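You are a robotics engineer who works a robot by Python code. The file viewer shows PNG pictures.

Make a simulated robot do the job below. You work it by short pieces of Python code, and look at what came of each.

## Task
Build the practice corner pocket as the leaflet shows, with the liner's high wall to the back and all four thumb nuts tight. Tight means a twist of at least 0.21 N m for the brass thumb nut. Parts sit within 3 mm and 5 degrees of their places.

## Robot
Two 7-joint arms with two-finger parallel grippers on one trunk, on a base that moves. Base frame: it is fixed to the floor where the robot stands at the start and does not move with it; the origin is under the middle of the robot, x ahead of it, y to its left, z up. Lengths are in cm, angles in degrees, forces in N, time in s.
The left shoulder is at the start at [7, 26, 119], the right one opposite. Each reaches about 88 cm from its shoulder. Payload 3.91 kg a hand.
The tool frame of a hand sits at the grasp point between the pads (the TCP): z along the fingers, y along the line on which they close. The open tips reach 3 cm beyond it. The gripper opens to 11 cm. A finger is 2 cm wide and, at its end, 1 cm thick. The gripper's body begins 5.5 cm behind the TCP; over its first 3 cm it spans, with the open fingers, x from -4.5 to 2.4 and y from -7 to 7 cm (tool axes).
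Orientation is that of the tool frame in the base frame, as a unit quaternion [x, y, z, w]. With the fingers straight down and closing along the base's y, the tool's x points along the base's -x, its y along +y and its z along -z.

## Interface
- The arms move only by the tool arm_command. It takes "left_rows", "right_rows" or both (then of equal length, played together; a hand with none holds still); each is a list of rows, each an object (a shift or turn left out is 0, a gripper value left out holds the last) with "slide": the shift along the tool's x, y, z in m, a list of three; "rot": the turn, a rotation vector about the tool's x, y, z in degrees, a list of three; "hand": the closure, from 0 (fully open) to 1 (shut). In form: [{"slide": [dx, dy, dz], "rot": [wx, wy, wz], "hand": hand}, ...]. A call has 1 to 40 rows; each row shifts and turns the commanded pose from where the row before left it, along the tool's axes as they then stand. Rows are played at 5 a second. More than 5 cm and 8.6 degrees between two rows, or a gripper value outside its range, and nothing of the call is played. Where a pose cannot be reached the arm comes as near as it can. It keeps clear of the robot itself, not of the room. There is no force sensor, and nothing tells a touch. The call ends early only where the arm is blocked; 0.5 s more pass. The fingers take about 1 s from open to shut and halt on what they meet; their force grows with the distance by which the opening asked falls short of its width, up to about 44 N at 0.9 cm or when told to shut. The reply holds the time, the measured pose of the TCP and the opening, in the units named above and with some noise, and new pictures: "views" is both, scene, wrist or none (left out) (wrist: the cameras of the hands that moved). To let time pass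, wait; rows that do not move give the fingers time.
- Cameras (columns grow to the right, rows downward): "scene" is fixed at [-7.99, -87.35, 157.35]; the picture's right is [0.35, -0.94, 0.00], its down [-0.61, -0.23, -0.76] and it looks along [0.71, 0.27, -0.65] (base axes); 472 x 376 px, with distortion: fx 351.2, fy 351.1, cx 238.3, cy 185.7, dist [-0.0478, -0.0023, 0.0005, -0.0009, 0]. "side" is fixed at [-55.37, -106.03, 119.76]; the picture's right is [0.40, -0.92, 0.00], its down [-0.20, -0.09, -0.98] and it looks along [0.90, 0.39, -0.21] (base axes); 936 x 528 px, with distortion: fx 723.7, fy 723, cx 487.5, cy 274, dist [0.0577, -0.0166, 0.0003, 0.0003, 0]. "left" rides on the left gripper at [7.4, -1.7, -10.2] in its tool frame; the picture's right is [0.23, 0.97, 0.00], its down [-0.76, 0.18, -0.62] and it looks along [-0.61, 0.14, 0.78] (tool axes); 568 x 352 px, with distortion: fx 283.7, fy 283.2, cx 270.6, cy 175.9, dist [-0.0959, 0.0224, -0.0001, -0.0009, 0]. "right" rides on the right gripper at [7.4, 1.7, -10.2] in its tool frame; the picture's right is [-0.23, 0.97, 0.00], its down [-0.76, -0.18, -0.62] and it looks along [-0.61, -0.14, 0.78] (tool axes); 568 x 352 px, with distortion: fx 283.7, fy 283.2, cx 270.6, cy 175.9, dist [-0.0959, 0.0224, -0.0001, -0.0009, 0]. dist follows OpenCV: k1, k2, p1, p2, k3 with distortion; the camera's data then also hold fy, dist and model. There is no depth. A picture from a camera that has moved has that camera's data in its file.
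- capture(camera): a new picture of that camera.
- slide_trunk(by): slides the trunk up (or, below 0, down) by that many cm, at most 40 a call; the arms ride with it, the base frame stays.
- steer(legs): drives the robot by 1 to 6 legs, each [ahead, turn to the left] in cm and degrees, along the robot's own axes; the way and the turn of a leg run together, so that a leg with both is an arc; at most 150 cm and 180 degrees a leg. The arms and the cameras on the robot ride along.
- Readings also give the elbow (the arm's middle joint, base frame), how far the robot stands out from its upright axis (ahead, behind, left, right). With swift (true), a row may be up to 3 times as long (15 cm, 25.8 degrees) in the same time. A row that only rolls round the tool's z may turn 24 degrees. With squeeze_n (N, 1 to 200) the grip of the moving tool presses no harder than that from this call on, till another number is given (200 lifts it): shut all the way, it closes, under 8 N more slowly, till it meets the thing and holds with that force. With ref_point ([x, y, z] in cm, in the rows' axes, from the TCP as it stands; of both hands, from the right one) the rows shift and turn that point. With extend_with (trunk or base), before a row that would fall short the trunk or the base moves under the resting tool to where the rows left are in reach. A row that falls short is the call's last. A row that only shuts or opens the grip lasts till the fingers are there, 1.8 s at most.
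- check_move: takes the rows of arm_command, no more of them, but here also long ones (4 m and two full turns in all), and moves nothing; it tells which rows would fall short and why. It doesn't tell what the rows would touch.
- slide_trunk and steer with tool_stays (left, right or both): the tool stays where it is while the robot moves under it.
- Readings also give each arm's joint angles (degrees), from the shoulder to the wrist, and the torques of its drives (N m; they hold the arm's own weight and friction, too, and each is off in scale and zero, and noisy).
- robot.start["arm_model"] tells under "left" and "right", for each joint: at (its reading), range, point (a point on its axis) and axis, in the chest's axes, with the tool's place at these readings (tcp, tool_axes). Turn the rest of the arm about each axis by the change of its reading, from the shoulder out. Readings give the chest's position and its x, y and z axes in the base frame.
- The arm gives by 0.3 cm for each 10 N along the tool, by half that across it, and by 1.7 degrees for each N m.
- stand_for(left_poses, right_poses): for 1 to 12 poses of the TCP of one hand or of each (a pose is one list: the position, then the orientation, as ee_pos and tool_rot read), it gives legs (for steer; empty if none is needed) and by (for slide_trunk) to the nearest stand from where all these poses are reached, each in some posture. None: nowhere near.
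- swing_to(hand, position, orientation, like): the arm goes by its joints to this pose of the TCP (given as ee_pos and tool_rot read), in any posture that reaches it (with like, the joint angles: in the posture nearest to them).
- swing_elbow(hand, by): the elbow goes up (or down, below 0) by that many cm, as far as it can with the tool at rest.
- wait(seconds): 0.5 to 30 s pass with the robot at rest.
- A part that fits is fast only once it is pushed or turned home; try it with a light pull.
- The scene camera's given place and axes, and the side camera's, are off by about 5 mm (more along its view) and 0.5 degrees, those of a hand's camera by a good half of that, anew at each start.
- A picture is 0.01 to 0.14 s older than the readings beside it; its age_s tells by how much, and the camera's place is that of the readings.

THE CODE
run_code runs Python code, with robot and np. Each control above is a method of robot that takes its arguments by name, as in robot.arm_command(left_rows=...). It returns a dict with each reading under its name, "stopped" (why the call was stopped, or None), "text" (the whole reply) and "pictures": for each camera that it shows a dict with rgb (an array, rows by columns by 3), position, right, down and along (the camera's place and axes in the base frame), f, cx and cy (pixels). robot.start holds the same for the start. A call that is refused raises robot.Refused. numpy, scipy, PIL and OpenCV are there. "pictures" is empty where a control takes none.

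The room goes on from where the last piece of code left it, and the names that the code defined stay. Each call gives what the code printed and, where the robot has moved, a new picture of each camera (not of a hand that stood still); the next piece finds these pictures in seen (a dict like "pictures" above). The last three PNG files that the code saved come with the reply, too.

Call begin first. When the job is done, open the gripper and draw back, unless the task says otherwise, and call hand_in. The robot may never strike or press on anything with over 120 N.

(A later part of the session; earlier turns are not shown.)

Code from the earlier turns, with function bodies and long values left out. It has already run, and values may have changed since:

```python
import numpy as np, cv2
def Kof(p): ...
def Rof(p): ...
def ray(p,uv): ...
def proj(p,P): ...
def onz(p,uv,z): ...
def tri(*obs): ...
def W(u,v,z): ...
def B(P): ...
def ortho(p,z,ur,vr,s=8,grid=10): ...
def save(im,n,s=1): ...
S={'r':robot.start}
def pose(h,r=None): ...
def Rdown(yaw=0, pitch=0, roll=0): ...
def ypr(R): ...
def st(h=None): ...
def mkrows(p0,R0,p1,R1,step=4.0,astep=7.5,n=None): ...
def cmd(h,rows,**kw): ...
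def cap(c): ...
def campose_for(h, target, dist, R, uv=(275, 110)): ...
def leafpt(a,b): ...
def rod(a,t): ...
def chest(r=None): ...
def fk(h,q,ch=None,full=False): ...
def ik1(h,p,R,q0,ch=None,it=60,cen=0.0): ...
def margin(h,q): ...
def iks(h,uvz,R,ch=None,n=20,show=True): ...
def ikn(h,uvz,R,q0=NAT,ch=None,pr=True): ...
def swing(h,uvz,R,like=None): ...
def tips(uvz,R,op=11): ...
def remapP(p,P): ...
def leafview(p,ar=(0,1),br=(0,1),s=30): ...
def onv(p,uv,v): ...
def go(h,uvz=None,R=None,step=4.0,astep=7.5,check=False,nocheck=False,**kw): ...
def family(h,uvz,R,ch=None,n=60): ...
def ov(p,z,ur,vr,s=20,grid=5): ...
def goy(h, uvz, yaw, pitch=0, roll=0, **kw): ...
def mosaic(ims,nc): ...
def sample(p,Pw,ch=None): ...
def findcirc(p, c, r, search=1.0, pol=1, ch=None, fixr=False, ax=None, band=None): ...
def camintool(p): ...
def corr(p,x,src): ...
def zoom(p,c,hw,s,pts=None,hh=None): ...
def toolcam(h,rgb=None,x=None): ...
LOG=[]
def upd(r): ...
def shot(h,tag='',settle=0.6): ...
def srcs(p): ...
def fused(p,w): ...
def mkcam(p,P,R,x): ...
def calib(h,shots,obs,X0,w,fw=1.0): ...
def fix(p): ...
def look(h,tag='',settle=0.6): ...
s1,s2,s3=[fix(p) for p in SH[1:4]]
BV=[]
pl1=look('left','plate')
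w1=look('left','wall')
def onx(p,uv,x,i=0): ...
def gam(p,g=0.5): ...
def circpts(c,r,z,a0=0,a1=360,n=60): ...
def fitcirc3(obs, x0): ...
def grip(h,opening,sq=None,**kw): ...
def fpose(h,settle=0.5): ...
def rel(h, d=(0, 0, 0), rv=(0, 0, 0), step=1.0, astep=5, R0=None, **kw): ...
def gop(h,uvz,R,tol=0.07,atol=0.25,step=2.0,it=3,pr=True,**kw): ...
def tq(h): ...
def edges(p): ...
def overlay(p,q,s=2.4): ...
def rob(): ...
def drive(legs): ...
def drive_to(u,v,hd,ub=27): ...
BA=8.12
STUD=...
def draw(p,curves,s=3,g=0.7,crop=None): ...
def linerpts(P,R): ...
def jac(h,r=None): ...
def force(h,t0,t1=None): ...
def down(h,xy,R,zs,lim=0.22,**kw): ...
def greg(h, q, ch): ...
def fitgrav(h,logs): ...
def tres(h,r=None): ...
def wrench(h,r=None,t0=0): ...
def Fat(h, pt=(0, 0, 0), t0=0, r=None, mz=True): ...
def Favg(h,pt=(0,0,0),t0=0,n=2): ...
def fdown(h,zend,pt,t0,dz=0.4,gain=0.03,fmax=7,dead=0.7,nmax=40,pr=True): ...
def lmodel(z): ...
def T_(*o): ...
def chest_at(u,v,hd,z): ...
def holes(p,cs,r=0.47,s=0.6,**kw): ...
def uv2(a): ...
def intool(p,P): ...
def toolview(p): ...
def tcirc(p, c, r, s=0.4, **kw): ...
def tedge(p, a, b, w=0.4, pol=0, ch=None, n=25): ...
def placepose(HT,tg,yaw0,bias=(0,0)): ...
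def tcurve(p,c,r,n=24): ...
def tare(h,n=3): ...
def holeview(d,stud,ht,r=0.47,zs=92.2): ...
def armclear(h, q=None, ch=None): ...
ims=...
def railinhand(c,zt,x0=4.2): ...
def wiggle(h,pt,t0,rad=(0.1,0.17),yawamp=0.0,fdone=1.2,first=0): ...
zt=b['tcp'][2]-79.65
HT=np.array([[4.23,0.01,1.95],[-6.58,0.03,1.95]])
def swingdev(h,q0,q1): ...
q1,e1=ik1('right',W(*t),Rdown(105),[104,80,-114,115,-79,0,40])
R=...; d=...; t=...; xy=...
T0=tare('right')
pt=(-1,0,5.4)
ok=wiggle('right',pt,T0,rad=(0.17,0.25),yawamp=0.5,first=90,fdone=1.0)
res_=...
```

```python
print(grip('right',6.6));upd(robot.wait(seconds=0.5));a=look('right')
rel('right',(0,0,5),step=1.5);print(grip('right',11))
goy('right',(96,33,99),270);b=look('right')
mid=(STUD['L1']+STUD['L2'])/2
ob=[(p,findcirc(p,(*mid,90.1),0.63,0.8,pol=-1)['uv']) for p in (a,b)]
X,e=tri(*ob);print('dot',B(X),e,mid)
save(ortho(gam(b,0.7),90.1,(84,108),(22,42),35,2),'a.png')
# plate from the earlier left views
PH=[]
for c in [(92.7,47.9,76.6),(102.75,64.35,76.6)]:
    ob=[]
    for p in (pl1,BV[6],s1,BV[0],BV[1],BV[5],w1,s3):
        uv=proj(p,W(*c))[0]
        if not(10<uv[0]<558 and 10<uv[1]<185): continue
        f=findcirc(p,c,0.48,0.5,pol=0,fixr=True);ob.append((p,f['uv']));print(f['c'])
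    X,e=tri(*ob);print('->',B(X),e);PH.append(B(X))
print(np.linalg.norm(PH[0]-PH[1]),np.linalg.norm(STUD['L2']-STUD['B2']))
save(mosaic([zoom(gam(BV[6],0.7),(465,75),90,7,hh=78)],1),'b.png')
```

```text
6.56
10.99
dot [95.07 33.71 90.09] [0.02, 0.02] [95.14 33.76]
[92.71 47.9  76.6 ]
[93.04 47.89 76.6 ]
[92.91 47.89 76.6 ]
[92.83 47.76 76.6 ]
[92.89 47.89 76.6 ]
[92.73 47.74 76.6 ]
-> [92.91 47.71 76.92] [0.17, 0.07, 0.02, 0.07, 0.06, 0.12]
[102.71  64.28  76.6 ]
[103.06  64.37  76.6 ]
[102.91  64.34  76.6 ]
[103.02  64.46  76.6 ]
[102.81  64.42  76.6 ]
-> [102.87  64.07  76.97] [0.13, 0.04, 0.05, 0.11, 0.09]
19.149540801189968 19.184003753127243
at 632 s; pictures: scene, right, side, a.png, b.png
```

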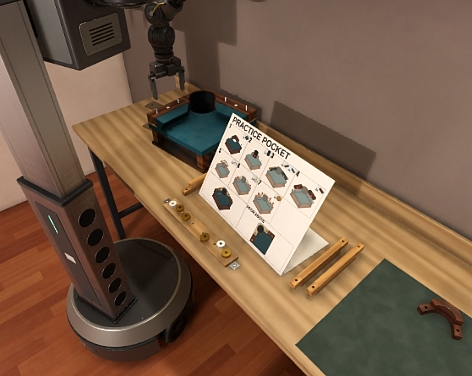

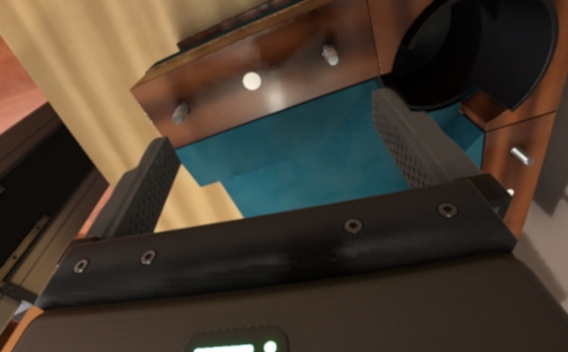

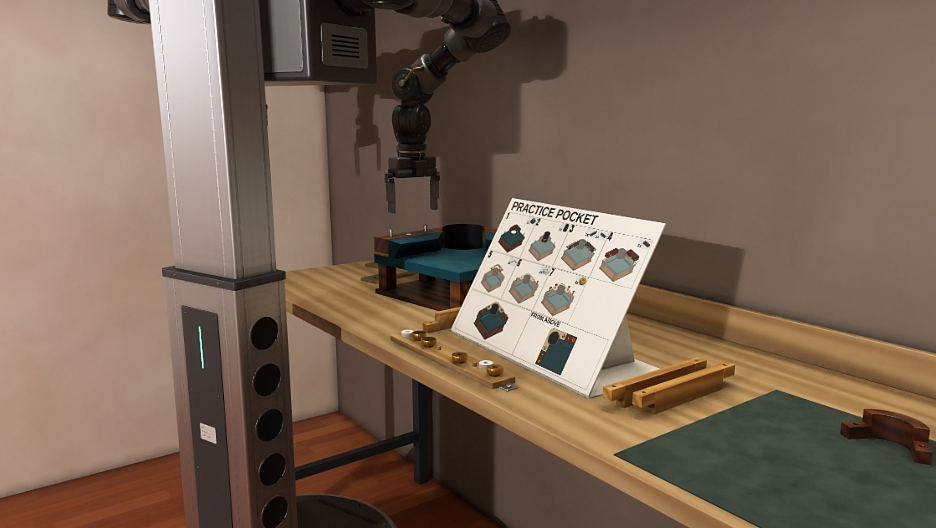

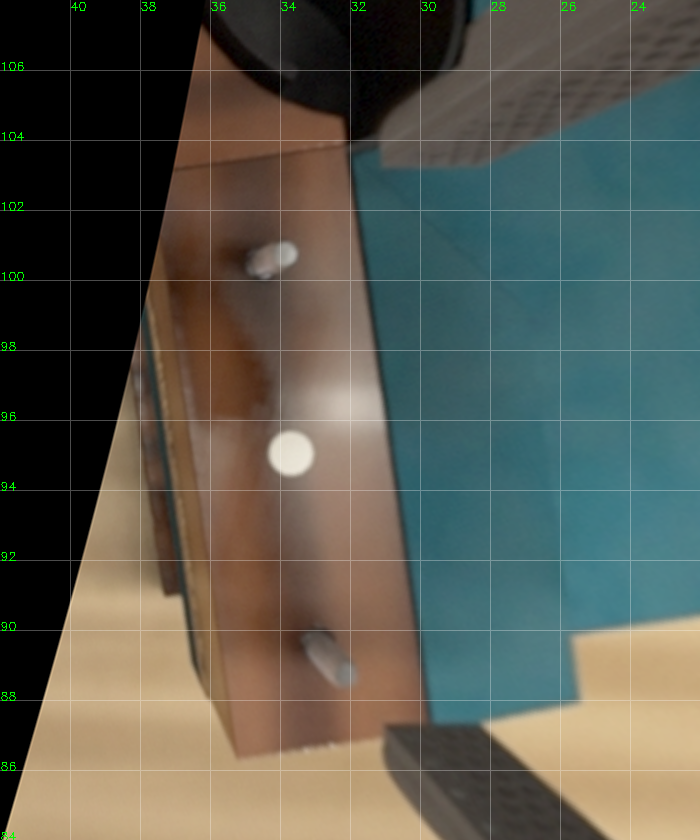

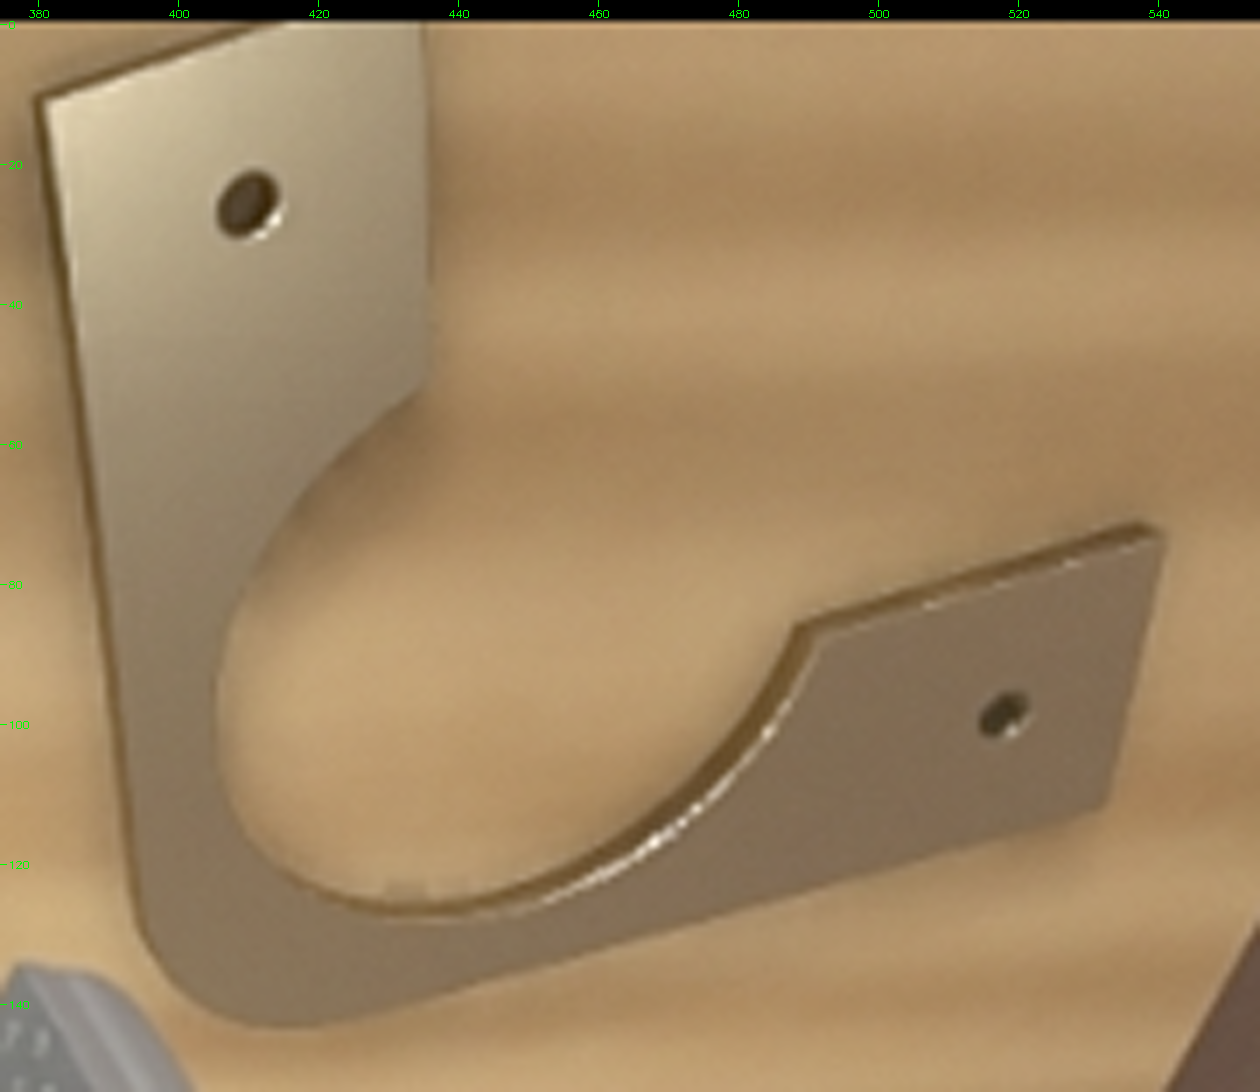

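```python
goy('right',(97,22,108),230)
drive([[0,-19.5]]);st()
goy('left',(98,58,108),-121.3);a=look('left')
goy('left',(101,57,97),-121.3);b=look('left');st()
save(mosaic([ortho(gam(p,0.8),76.9,(86,112),(42,70),24,2) for p in (a,b)],2),'a.png')
```

```text
robot (array([55.74, 21.09]), np.float64(0.30768796962518025))
left uvz [ 88.02  69.65 116.05] ypr [-149.4    -0.     -0.11] open 11.0 q [121.1, 81.9, -126.5, 130.0, -83.1, -0.4, -13.0] elb [ 69.85  84.61 145.78]
right uvz [ 94.87   8.36 107.66] ypr [-149.05   -0.     -0.11] open 10.99 q [94.9, 14.9, -118.8, 122.4, -63.8, -10.1, -16.8] elb [100.14 -11.75 144.83]
robot uv [55.69 21.29] head 0.6 chest 143.13 t 636.8 [50.7, 28.4, 70.5, 40.6]
left uvz [100.79  56.66  97.08] ypr [-121.45   -0.05    0.25] open 11.0 q [82.3, 45.5, -122.0, 100.8, -53.6, -12.1, 21.2] elb [ 90.78  72.26 137.77]
right uvz [ 94.89   8.34 107.64] ypr [-149.05    0.11   -0.12] open 10.99 q [94.9, 14.9, -118.9, 122.4, -63.8, -10.2, -16.9] elb [100.14 -11.75 144.83]
robot uv [55.69 21.29] head 0.6 chest 143.2 t 641.2 [52.5, 28.4, 59.4, 40.7]
at 641 s; pictures: scene, right, left, side, a.png
```

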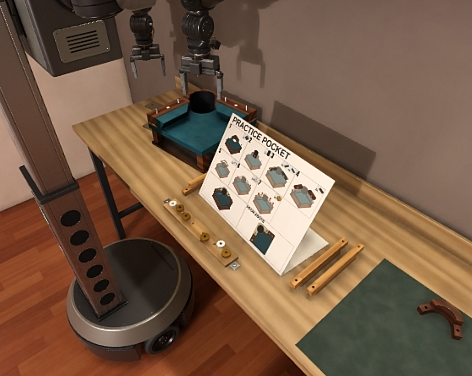

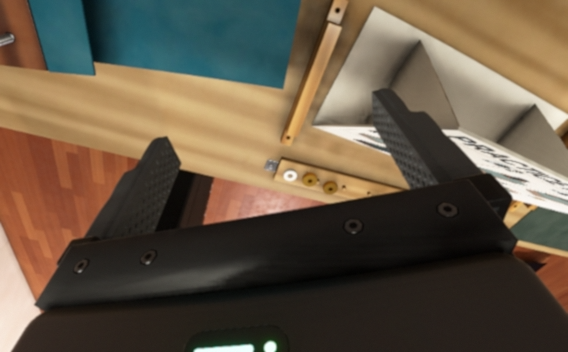

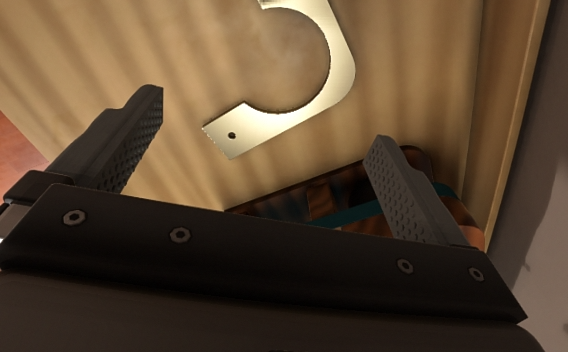

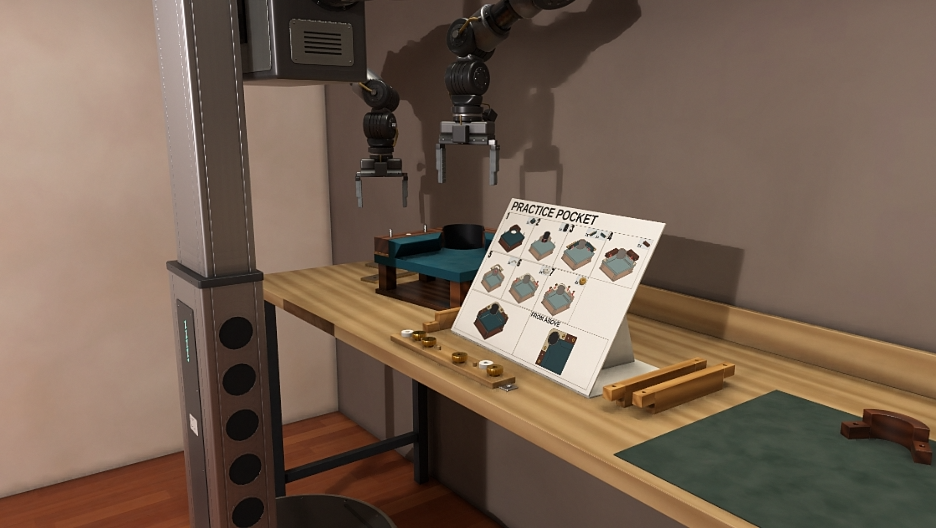

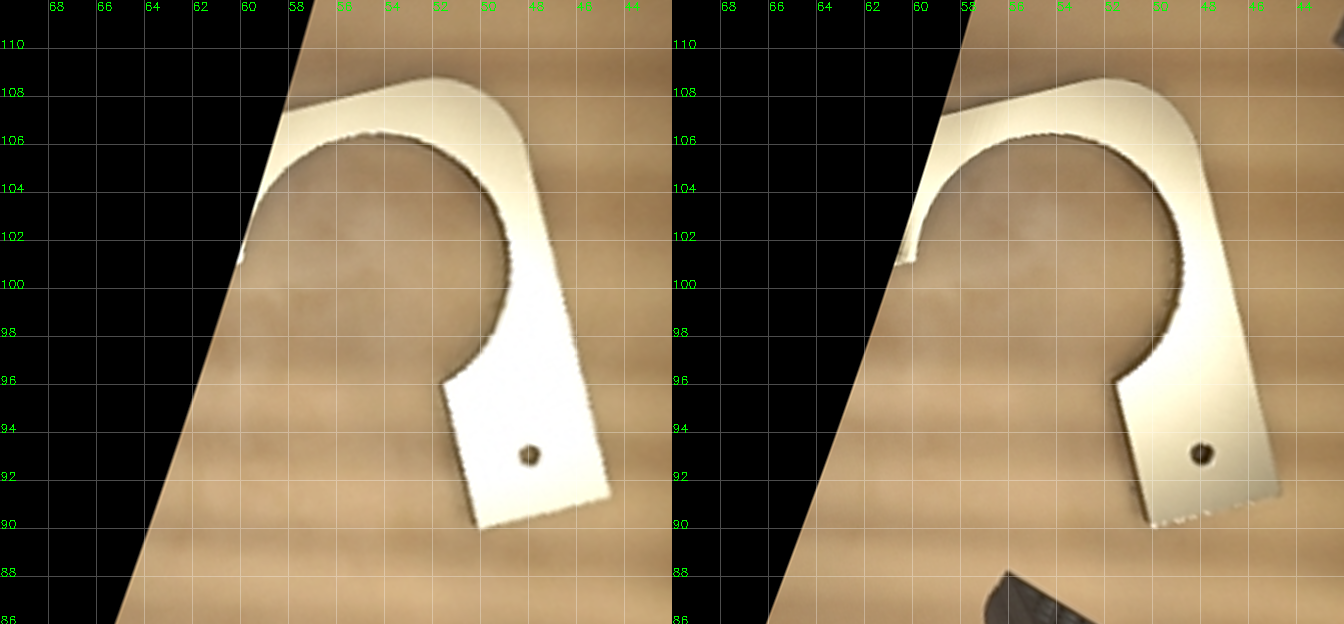

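```python
goy('left',(104,64,95),-121.3);c=look('left')
goy('left',(97,55,96),-40);d=look('left')
PV=[pl1,BV[6],s1,BV[0],BV[1],BV[5],w1,s3,a,b,c,d];PH=[]
for cc in [(92.9,47.85,76.7),(102.9,64.3,76.7)]:
    ob=[]
    for p in PV:
        uv=proj(p,W(*cc))[0]
        if not(10<uv[0]<558 and 10<uv[1]<185): continue
        f=findcirc(p,cc,0.48,0.5,pol=0,fixr=True);ob.append((p,f['uv']))
    X,e=tri(*ob);print('->',B(X),e);PH.append(B(X))
def platemodel(H0,H1):
    # returns centre of ring, corner direction, and outline pieces (2D)
    m=(H0+H1)/2;x=(H1-H0)/np.linalg.norm(H1-H0);y=np.array([x[1],-x[0]]);C=m+3.4*y
    e1=(x+y)/2**.5;e2=(y-x)/2**.5
    t=np.linspace(0,1,16)[:,None]
    E=[C+7.85*e1+(3.9-(3.9+11.3)*t)*e2,C+7.85*e2+(3.9-(3.9+11.3)*t)*e1]
    a=np.radians(np.linspace(-112,112,40))[:,None];ring=C+5.68*(np.cos(a)*y+np.sin(a)*x)
    a=np.radians(np.linspace(0,90,10))[:,None];cor=C+3.9*(e1+e2)+3.95*(np.cos(a)*e1+np.sin(a)*e2)
    return C,y,E+[ring,cor]
C,y,pc=platemodel(PH[0][:2],PH[1][:2]);print(C,np.degrees(np.arctan2(y[1],y[0])))
zp=(PH[0][2]+PH[1][2])/2
def w3(c,z): return np.array([W(*x,z) for x in c])
save(mosaic([draw(p,[w3(k,zp) for k in pc],4,0.8,(140,0,440,190)) for p in (c,d)],1),'a.png')
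```

```text
-> [92.92 47.82 76.7 ] [0.18, 0.1, 0.02, 0.11, 0.01, 0.19, 0.09, 0.11, 0.12]
-> [102.89  64.23  76.79] [0.18, 0.08, 0.05, 0.1, 0.05, 0.05, 0.06]
[100.81  54.26] -31.271242046713017
at 646 s; pictures: scene, left, side, a.png
```

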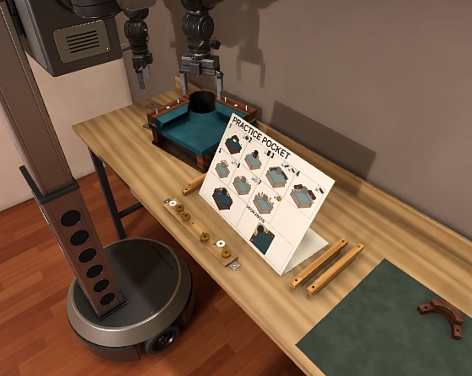

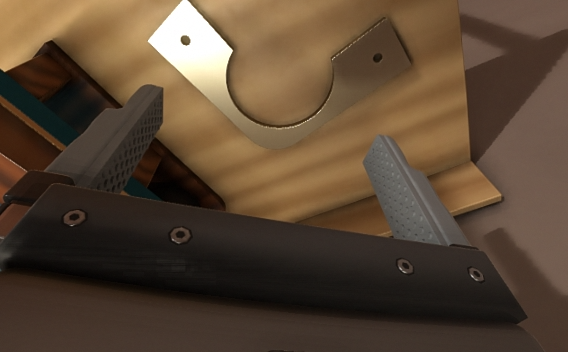

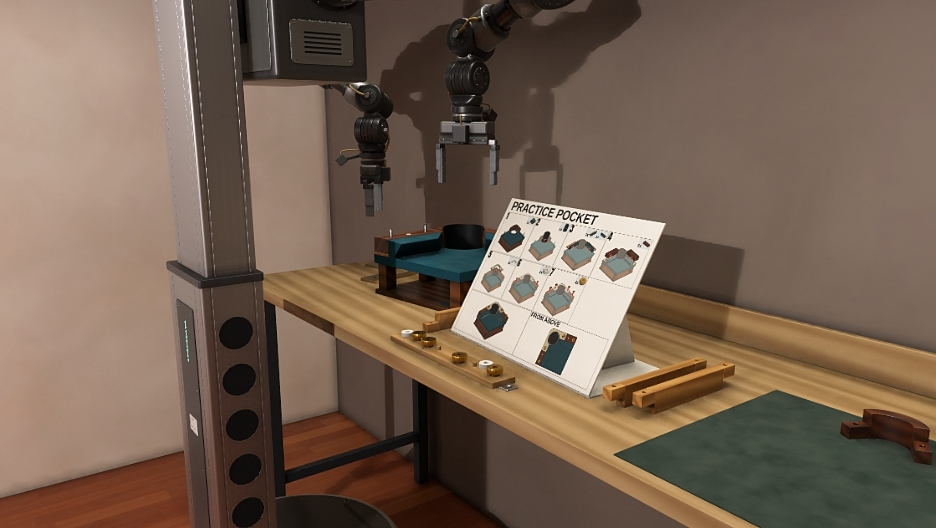

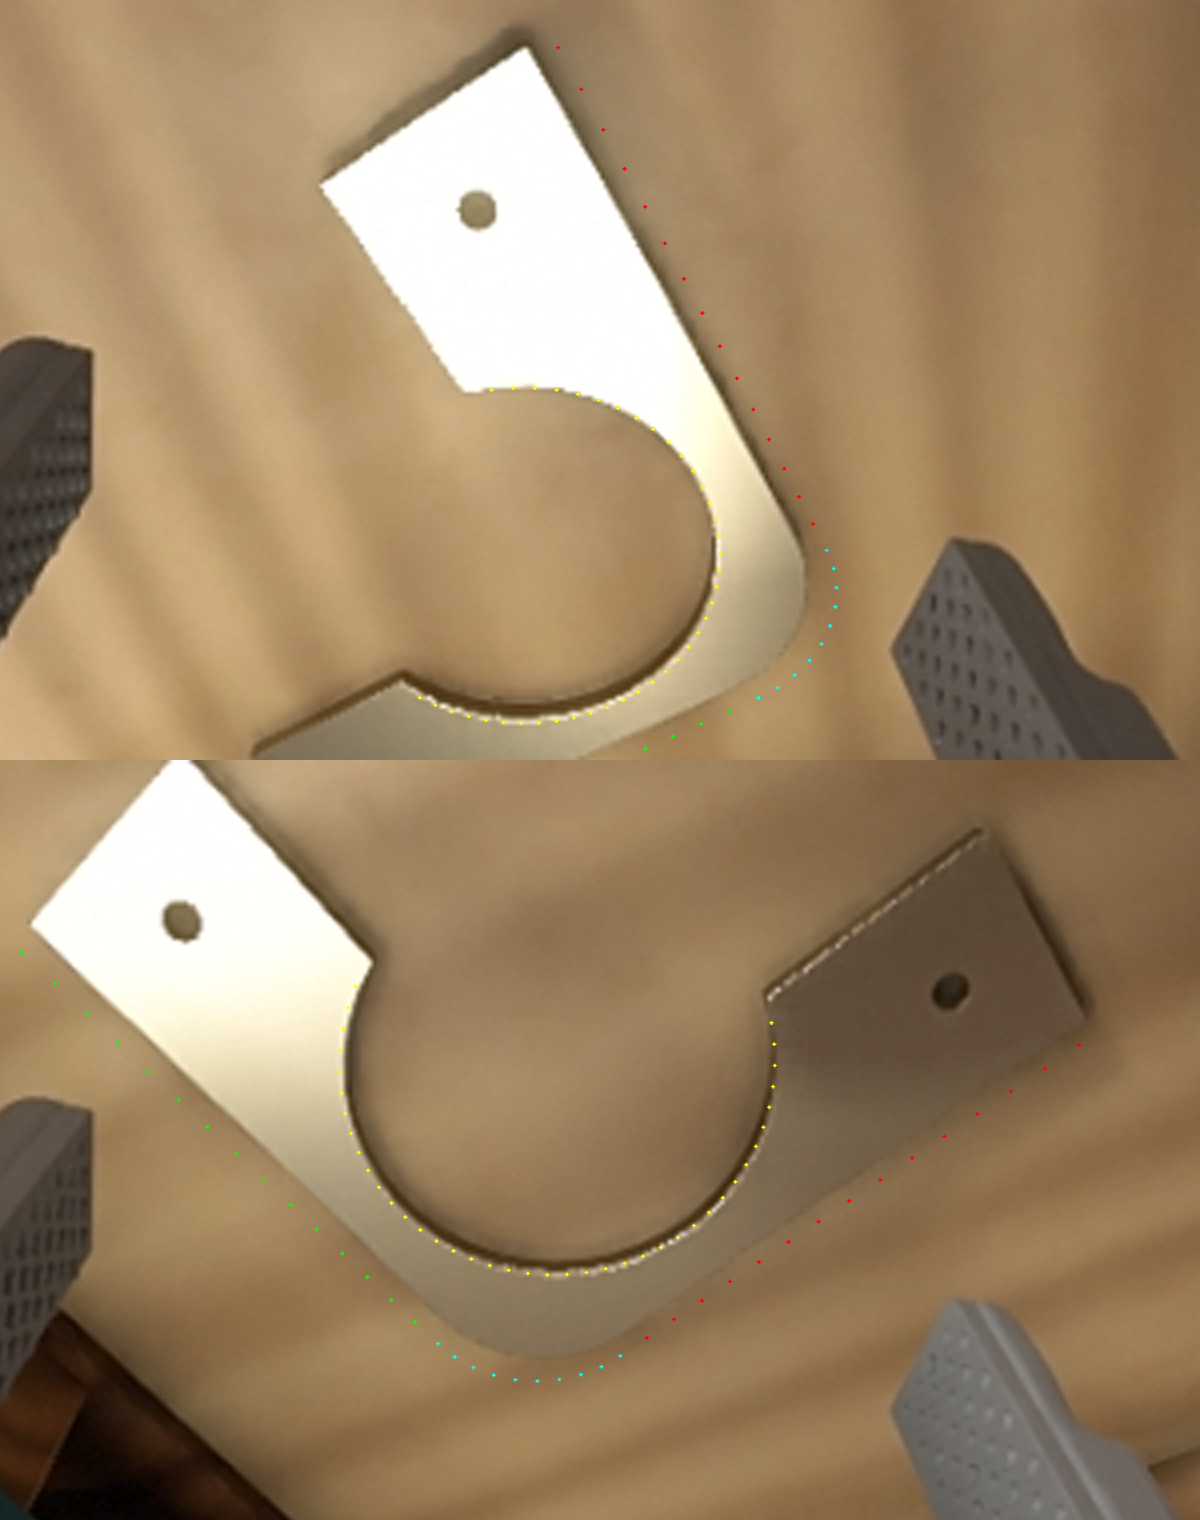

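```python
def platemodel(H0,H1,D=7.2,Rc=3.5):
    m=(H0+H1)/2;x=(H1-H0)/np.linalg.norm(H1-H0);y=np.array([x[1],-x[0]]);C=m+3.4*y
    e1=(x+y)/2**.5;e2=(y-x)/2**.5;k=D-Rc
    t=np.linspace(0,1,16)[:,None]
    E=[C+D*e1+(k-(k+11.3)*t)*e2,C+D*e2+(k-(k+11.3)*t)*e1]
    a=np.radians(np.linspace(-112,112,40))[:,None];ring=C+5.65*(np.cos(a)*y+np.sin(a)*x)
    a=np.radians(np.linspace(0,90,10))[:,None];cor=C+k*(e1+e2)+Rc*(np.cos(a)*e1+np.sin(a)*e2)
    return C,y,E+[ring,cor]
C,y,pc=platemodel(PH[0][:2],PH[1][:2]);g=C+7.15*y;R=Rdown(-121.27);print(g)
fitgrav('left',LOG)
goy('left',(*g,96),-121.27);print(grip('left',5.6))
gop('left',(*g,83),R,it=2);gop('left',(*g,80.0),R,it=2,step=1);st('left');a=S['last'];T0=tare('left')
save(draw(a,[w3(k,zp) for k in pc],3,0.8,(20,0,440,220)),'a.png')
print(fdown('left',78.7,(0,0,3),T0,dz=0.12,fmax=2.5,dead=5))
```

```text
[106.92  50.55]
left 647 res [0.26 0.23 0.13 0.12 0.03 0.03 0.02] [0.13 0.12 0.07 0.07 0.02 0.02 0.01] scale [ 0.06  0.01 -0.04 -0.02  0.   -0.    0.  ] off [-0.04  0.39  0.06 -0.83  0.35 -0.1   0.06]
5.61
gop left [106.9   50.65  82.81] [-121.49   -0.26    0.05] err [ 0.02 -0.1   0.19] 2
gop left [106.98  50.62  79.97] [-121.52    0.3    -0.1 ] err [-0.06 -0.07  0.03] 2
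left uvz [107.01  50.56  79.96] ypr [-121.45    0.33   -0.09] open 5.61 q [60.5, 21.0, -119.9, 53.2, -41.9, -0.6, 7.6] elb [ 93.31  58.5  124.19]
[107.    50.6   79.99] [-121.45    0.33   -0.09] F [-0.02 -0.05  0.25 -0.02]
[106.98  50.67  79.86] [-121.45    0.33   -0.09] F [-0.14 -0.12  0.58 -0.01]
[107.04  50.67  79.72] [-121.45    0.33   -0.09] F [-0.03 -0.   -0.43 -0.01]
[107.02  50.65  79.62] [-121.45    0.22   -0.06] F [-0.03 -0.11 -0.17  0.  ]
[106.98  50.62  79.48] [-121.45    0.22   -0.06] F [ 0.04  0.03 -0.3  -0.03]
[106.87  50.51  79.39] [-121.45    0.22   -0.06] F [ 0.05 -0.18 -0.47  0.01]
[106.89  50.62  79.25] [-121.45    0.22   -0.06] F [-0.02 -0.07 -0.71 -0.01]
[106.9   50.62  79.15] [-121.45    0.22   -0.06] F [ 0.07 -0.13 -0.51  0.  ]
[106.95  50.64  79.08] [-121.45    0.22   -0.06] F [-0.09  0.12  0.77 -0.01]
[106.89  50.67  79.05] [-121.45    0.25    0.05] F [ 0.54 -0.52  2.74 -0.02]
contact
at 668 s; pictures: scene, left, side, a.png
```

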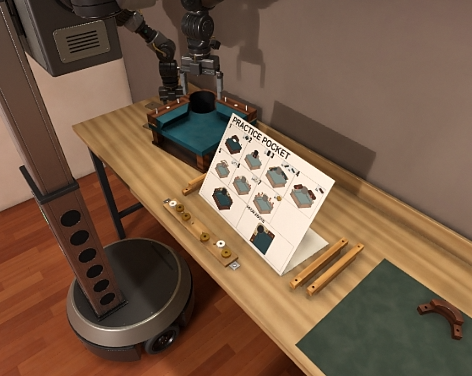

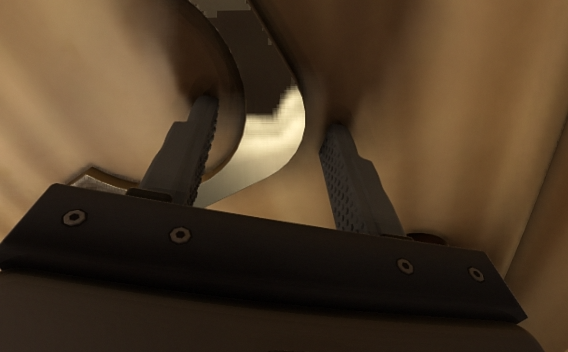

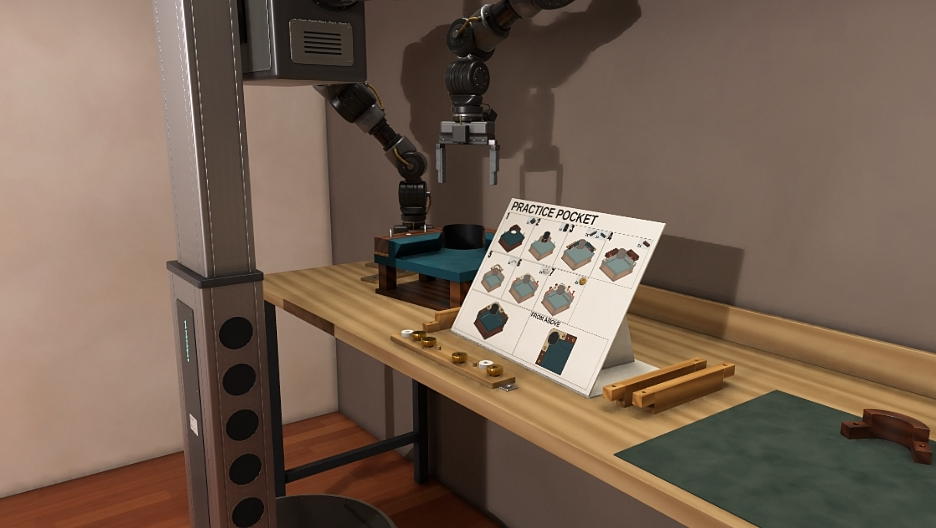

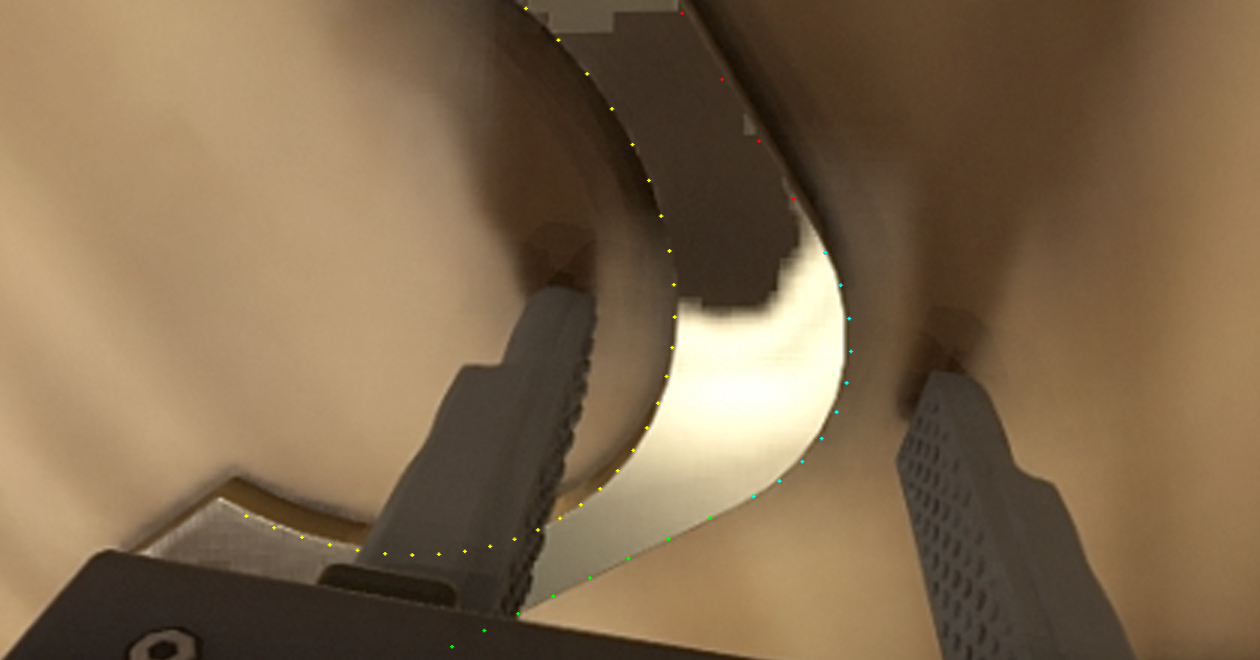

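```python
rel('left',(0,0,0.16));a=look('left');print(B(a['tcp']),Fat('left',t0=T0))
print(grip('left',0,sq=44));b=look('left');print(B(b['tcp']),Fat('left',t0=T0))
rel('left',(0,0,1.5),step=0.4);c=look('left');print(Fat('left',(0,-7,3),t0=T0),tres('left')-T0,S['r']['left_opening'])
GP=b
save(mosaic([overlay(a,b,3)[:660,60:1320],overlay(b,c,3)[:660,60:1320]],1),'b.png')
```

```text
[106.78  50.62  79.03] [-0.18 -0.37  0.96 -0.04]
3.25
[106.9   50.61  79.04] [-0.35  0.22  0.18 -0.05]
[ 0.    0.03 -2.3  -0.  ] [ 0.75 -0.02  0.39  0.1  -0.16  0.02  0.01] 3.25
at 672 s; pictures: scene, left, side, b.png
```

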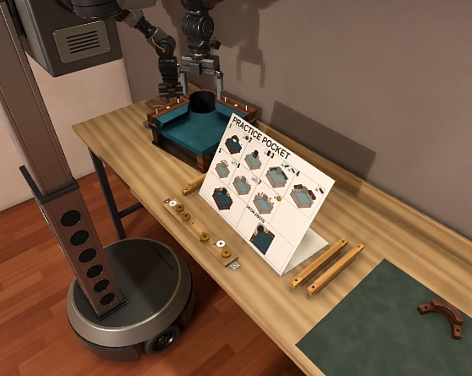

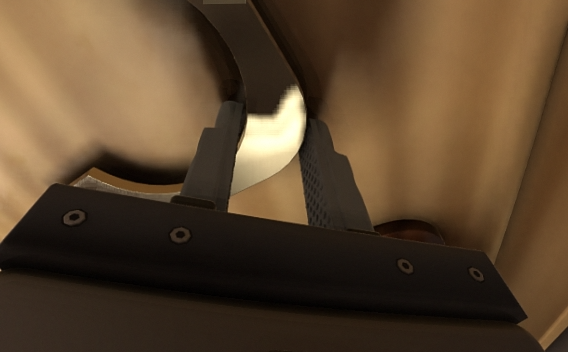

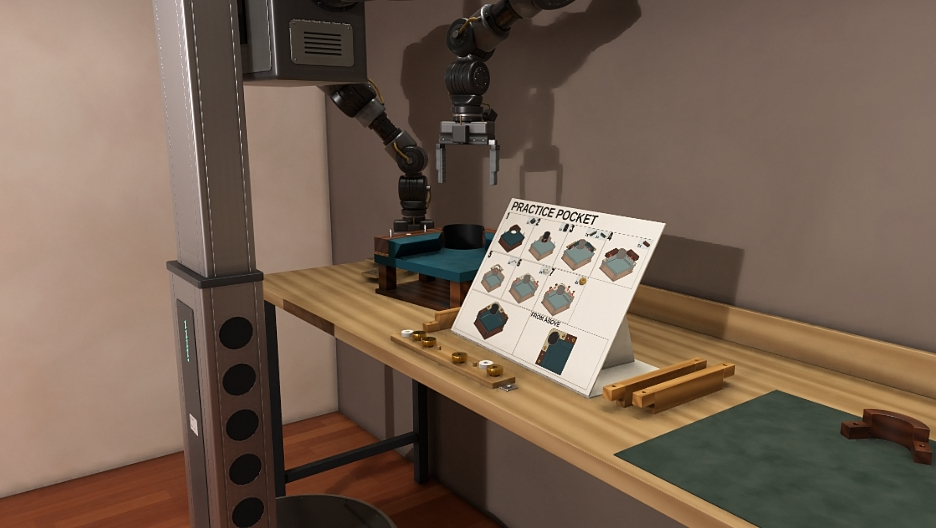

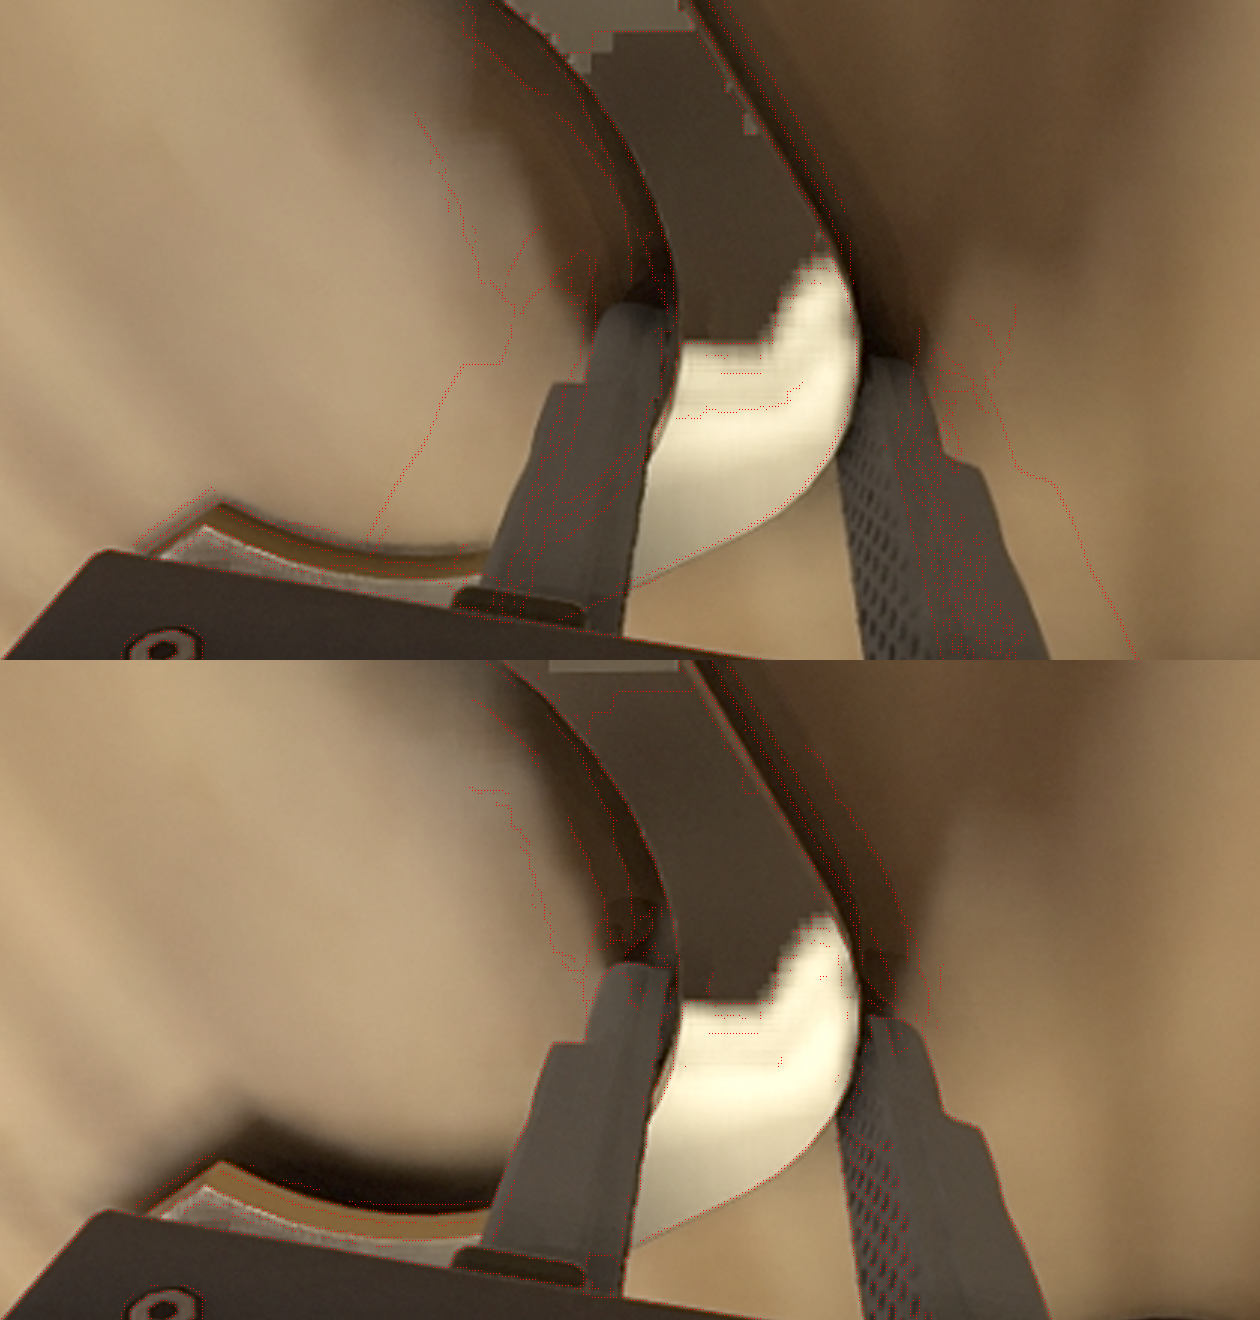

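```python
goy('left',(107,51,98),-121.3,step=2.5);goy('left',(112,52,99),-37,step=2.5,astep=5);st('left')
R=Rdown(50,15);t=campose_for('right',(107.5,28,92.5),29,R,(275,55));print(t)
goy('right',(97,12,110),120);goy('right',t,50,15);st('right')
e1=look('right',settle=1.0)
save(mosaic([ortho(gam(e1,0.7),92.1,(STUD[n][0]-1.2,STUD[n][0]+1.2),(STUD[n][1]-1.2,STUD[n][1]+1.2),150,0.5) for n in('L2','B2')],2),'a.png')
```

```text
left uvz [111.93  51.99  98.99] ypr [-37.33   0.13  -0.19] open 3.25 q [76.3, 33.0, -101.6, 74.7, -68.6, -6.0, 94.2] elb [ 94.81  65.27 134.47]
[104.78  24.17 109.66]
right uvz [104.73  23.93 109.57] ypr [49.82 15.06 -0.08] open 10.99 q [86.8, 3.7, -102.0, 96.8, -67.2, -14.8, 131.6] elb [100.78  -4.09 140.45]
at 685 s; pictures: scene, right, left, side, a.png
```

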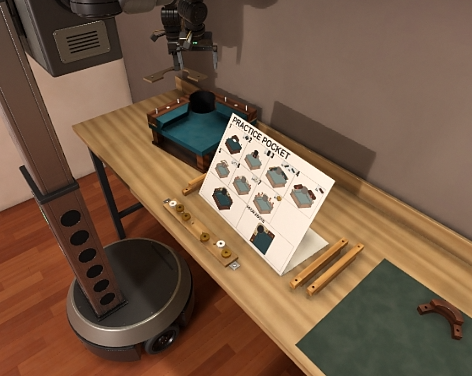

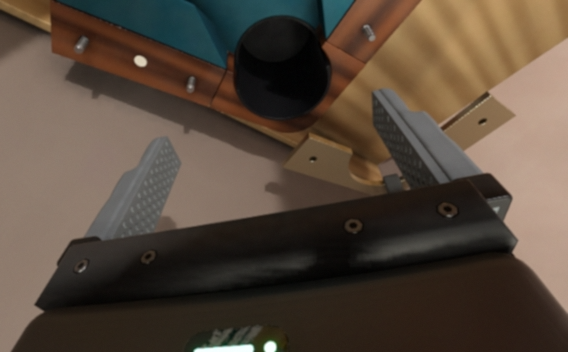

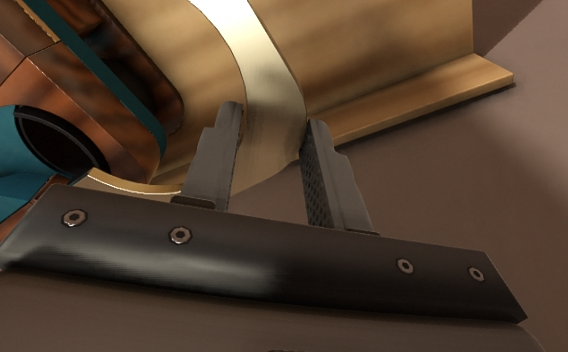

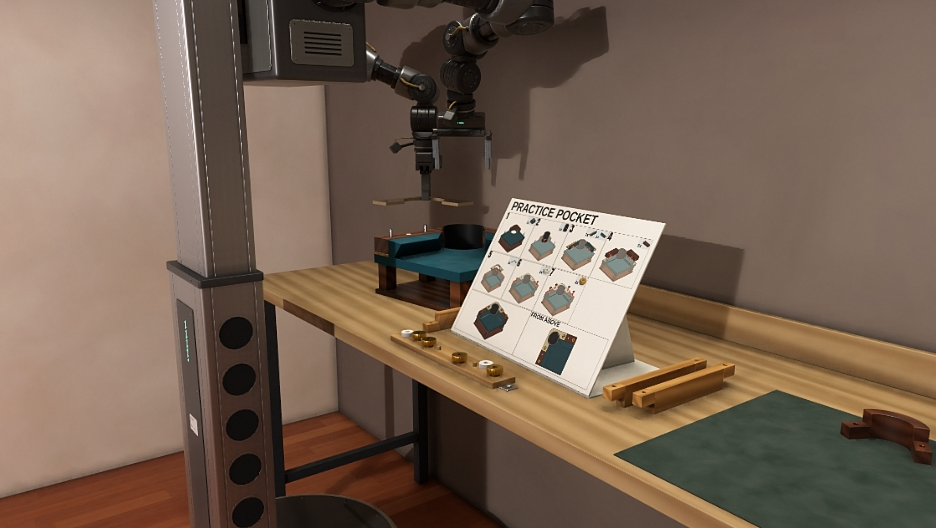

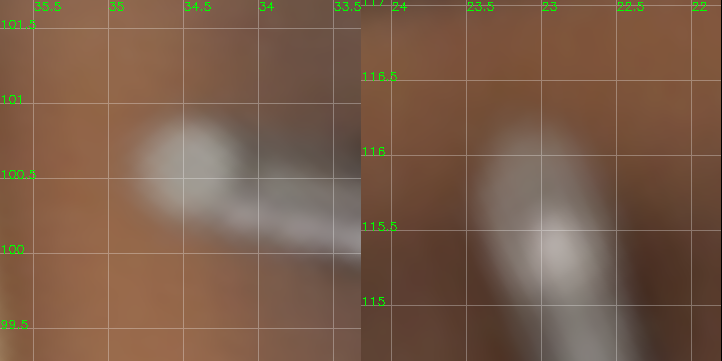

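```python
def plateobs(e,l,HT,s=0.8):
    out=[]
    for ht in HT:
        X=B(l['tcp']+l['Rt']@ht);f=findcirc(e,X,0.47,s,pol=1);out.append(f)
    return out
l1=look('left');HT=intool(GP,[W(*h) for h in PH]);print(HT)
o1=plateobs(e1,l1,HT,1.2);HT1=np.array([intool(l1,W(*f['c'])) for f in o1]);print(HT1,[f['r'] for f in o1])
xy,yaw,e=placepose(HT1,[STUD['B2'],STUD['L2']],-37);print(xy,yaw,e)
if abs(e).max()<0.3:
    goy('left',(*xy,98),yaw,step=2);gop('left',(*xy,97),Rdown(yaw),it=2);l2=S['last'];e2=look('right')
    o2=plateobs(e2,l2,HT1);HT2=np.array([intool(l2,W(*f['c'])) for f in o2]);print(HT2,[f['r'] for f in o2]);st()
    save(zoom(gam(e2,0.7),(290,90),150,4,[f['uv'] for f in o2],hh=90),'a.png')
```

```text
[[ -9.69 -10.44   2.4 ]
 [  9.52 -10.55   2.22]]
[[ -9.69 -10.52   2.4 ]
 [  9.25 -10.73   2.22]] [np.float64(0.3650827150334595), np.float64(0.3866750607484002)]
[114.46  37.32] -37.53928521692233 [-0.1   0.07  0.1  -0.07]
gop left [114.35  37.31  96.99] [-37.58  -0.09   0.08] err [0.11 0.01 0.01] 1
[[ -9.62 -10.3    2.4 ]
 [  9.47 -10.55   2.22]] [np.float64(0.4060801531551812), np.float64(0.46833470479143335)]
left uvz [114.45  37.29  96.96] ypr [-37.49  -0.06   0.1 ] open 3.24 q [74.0, 12.2, -101.5, 59.3, -69.4, -6.2, 99.8] elb [ 98.65  52.03 132.3 ]
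right uvz [104.64  23.9  109.58] ypr [50.05 14.94 -0.09] open 10.99 q [86.8, 3.7, -102.0, 96.9, -67.1, -14.9, 131.5] elb [100.78  -4.09 140.45]
robot uv [55.69 21.29] head 0.6 chest 143.14 t 690.1 [65.1, 28.4, 38.8, 32.6]
at 690 s; pictures: scene, left, side, a.png
```

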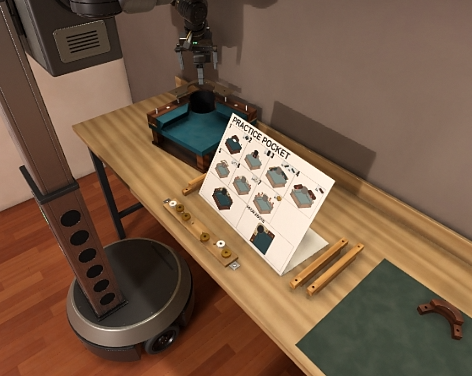

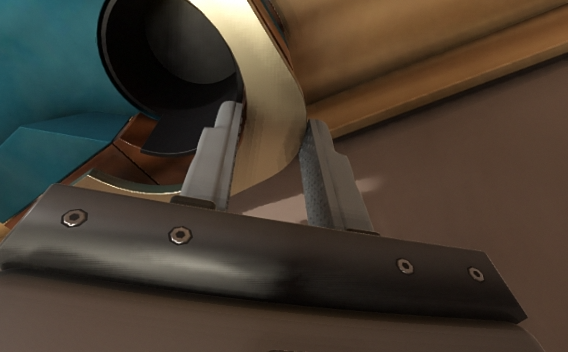

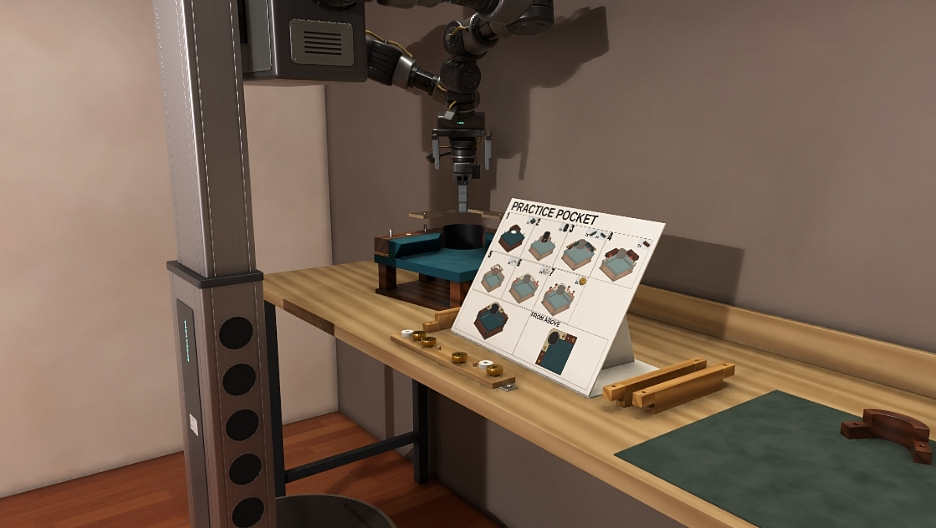

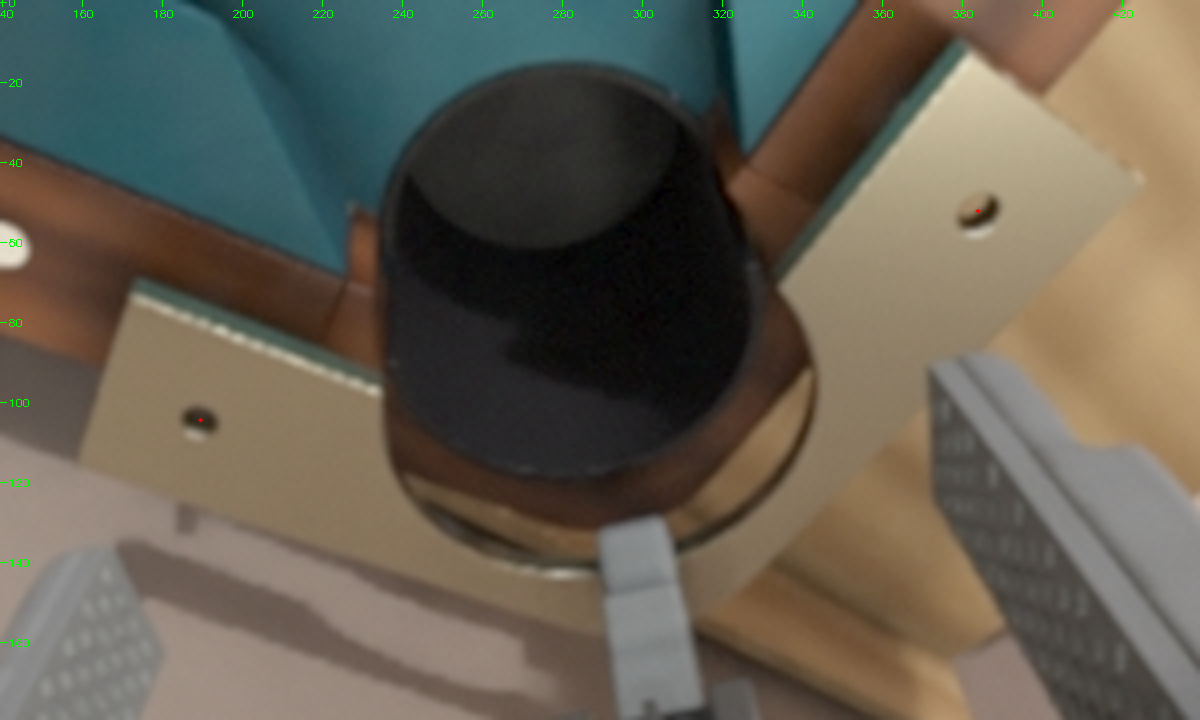

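```python
R=Rdown(85,10);t=campose_for('right',(108,27,94.5),27,R,(275,50));print(t)
t2=t+[-1,-2,0]
goy('right',t2,85,10);e3=look('right',settle=1.0);st('right')
R=Rdown(20,10);t=campose_for('right',(105,30,94.5),27,R,(275,45));print(t)
goy('right',(98,26,110),20,10);e4=look('right',settle=1.0);st('right');l3=look('left')
zt=l3['tcp'][2]-2.35;print(zt,B(l3['tcp']),ypr(l3['Rt']))
ims=[]
for n in ('B2','L2'):
    for e in (e2,e3,e4): ims.append(ortho(gam(e,0.8),zt,(STUD[n][0]-1.2,STUD[n][0]+1.2),(STUD[n][1]-1.2,STUD[n][1]+1.2),170,0.5))
save(mosaic(ims,3),'a.png')
for e in (e2,e3,e4): print(B(e['position']))
```

```text
[108.39  25.   110.36]
right uvz [107.4   23.05 110.38] ypr [84.46 10.58 -0.11] open 10.99 q [91.3, 2.7, -106.4, 86.0, -63.2, 2.5, 89.6] elb [100.81  -3.6  143.14]
[103.73  28.84 110.53]
Traceback (most recent call last):
  File "code99", line 6, in <module>
    goy('right',(98,26,110),20,10);e4=look('right',settle=1.0);st('right');l3=look('left')
    ~~~^^^^^^^^^^^^^^^^^^^^^^^^^^^
  File "code22", line 7, in goy
    r=go(h,p0+(uvz-p0)*i/n,Rdown(y0+(yaw-y0)*i/n,pitch,roll),**kw);YAW[h]=y0+(yaw-y0)*i/n
  File "code19", line 8, in go
    if 'short' in c: raise RuntimeError('go %s %s: '%(h,uvz)+c)
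                     ^^^^^^^^^^^^^^^^^^^^^^^^^^^^^^^^^^^^^^^^^^
RuntimeError: go right [ 98.  26. 110.]: right hand would fall short: row 9 (row 9: joint 5, 7 at its end (1 is at the shoulder); short by 0.5 cm and 3.0 degrees; another posture of the arm reaches the last pose; with extend_with the robot looks for a place from which the rows are in reach)
at 693 s; pictures: scene, right, side
```

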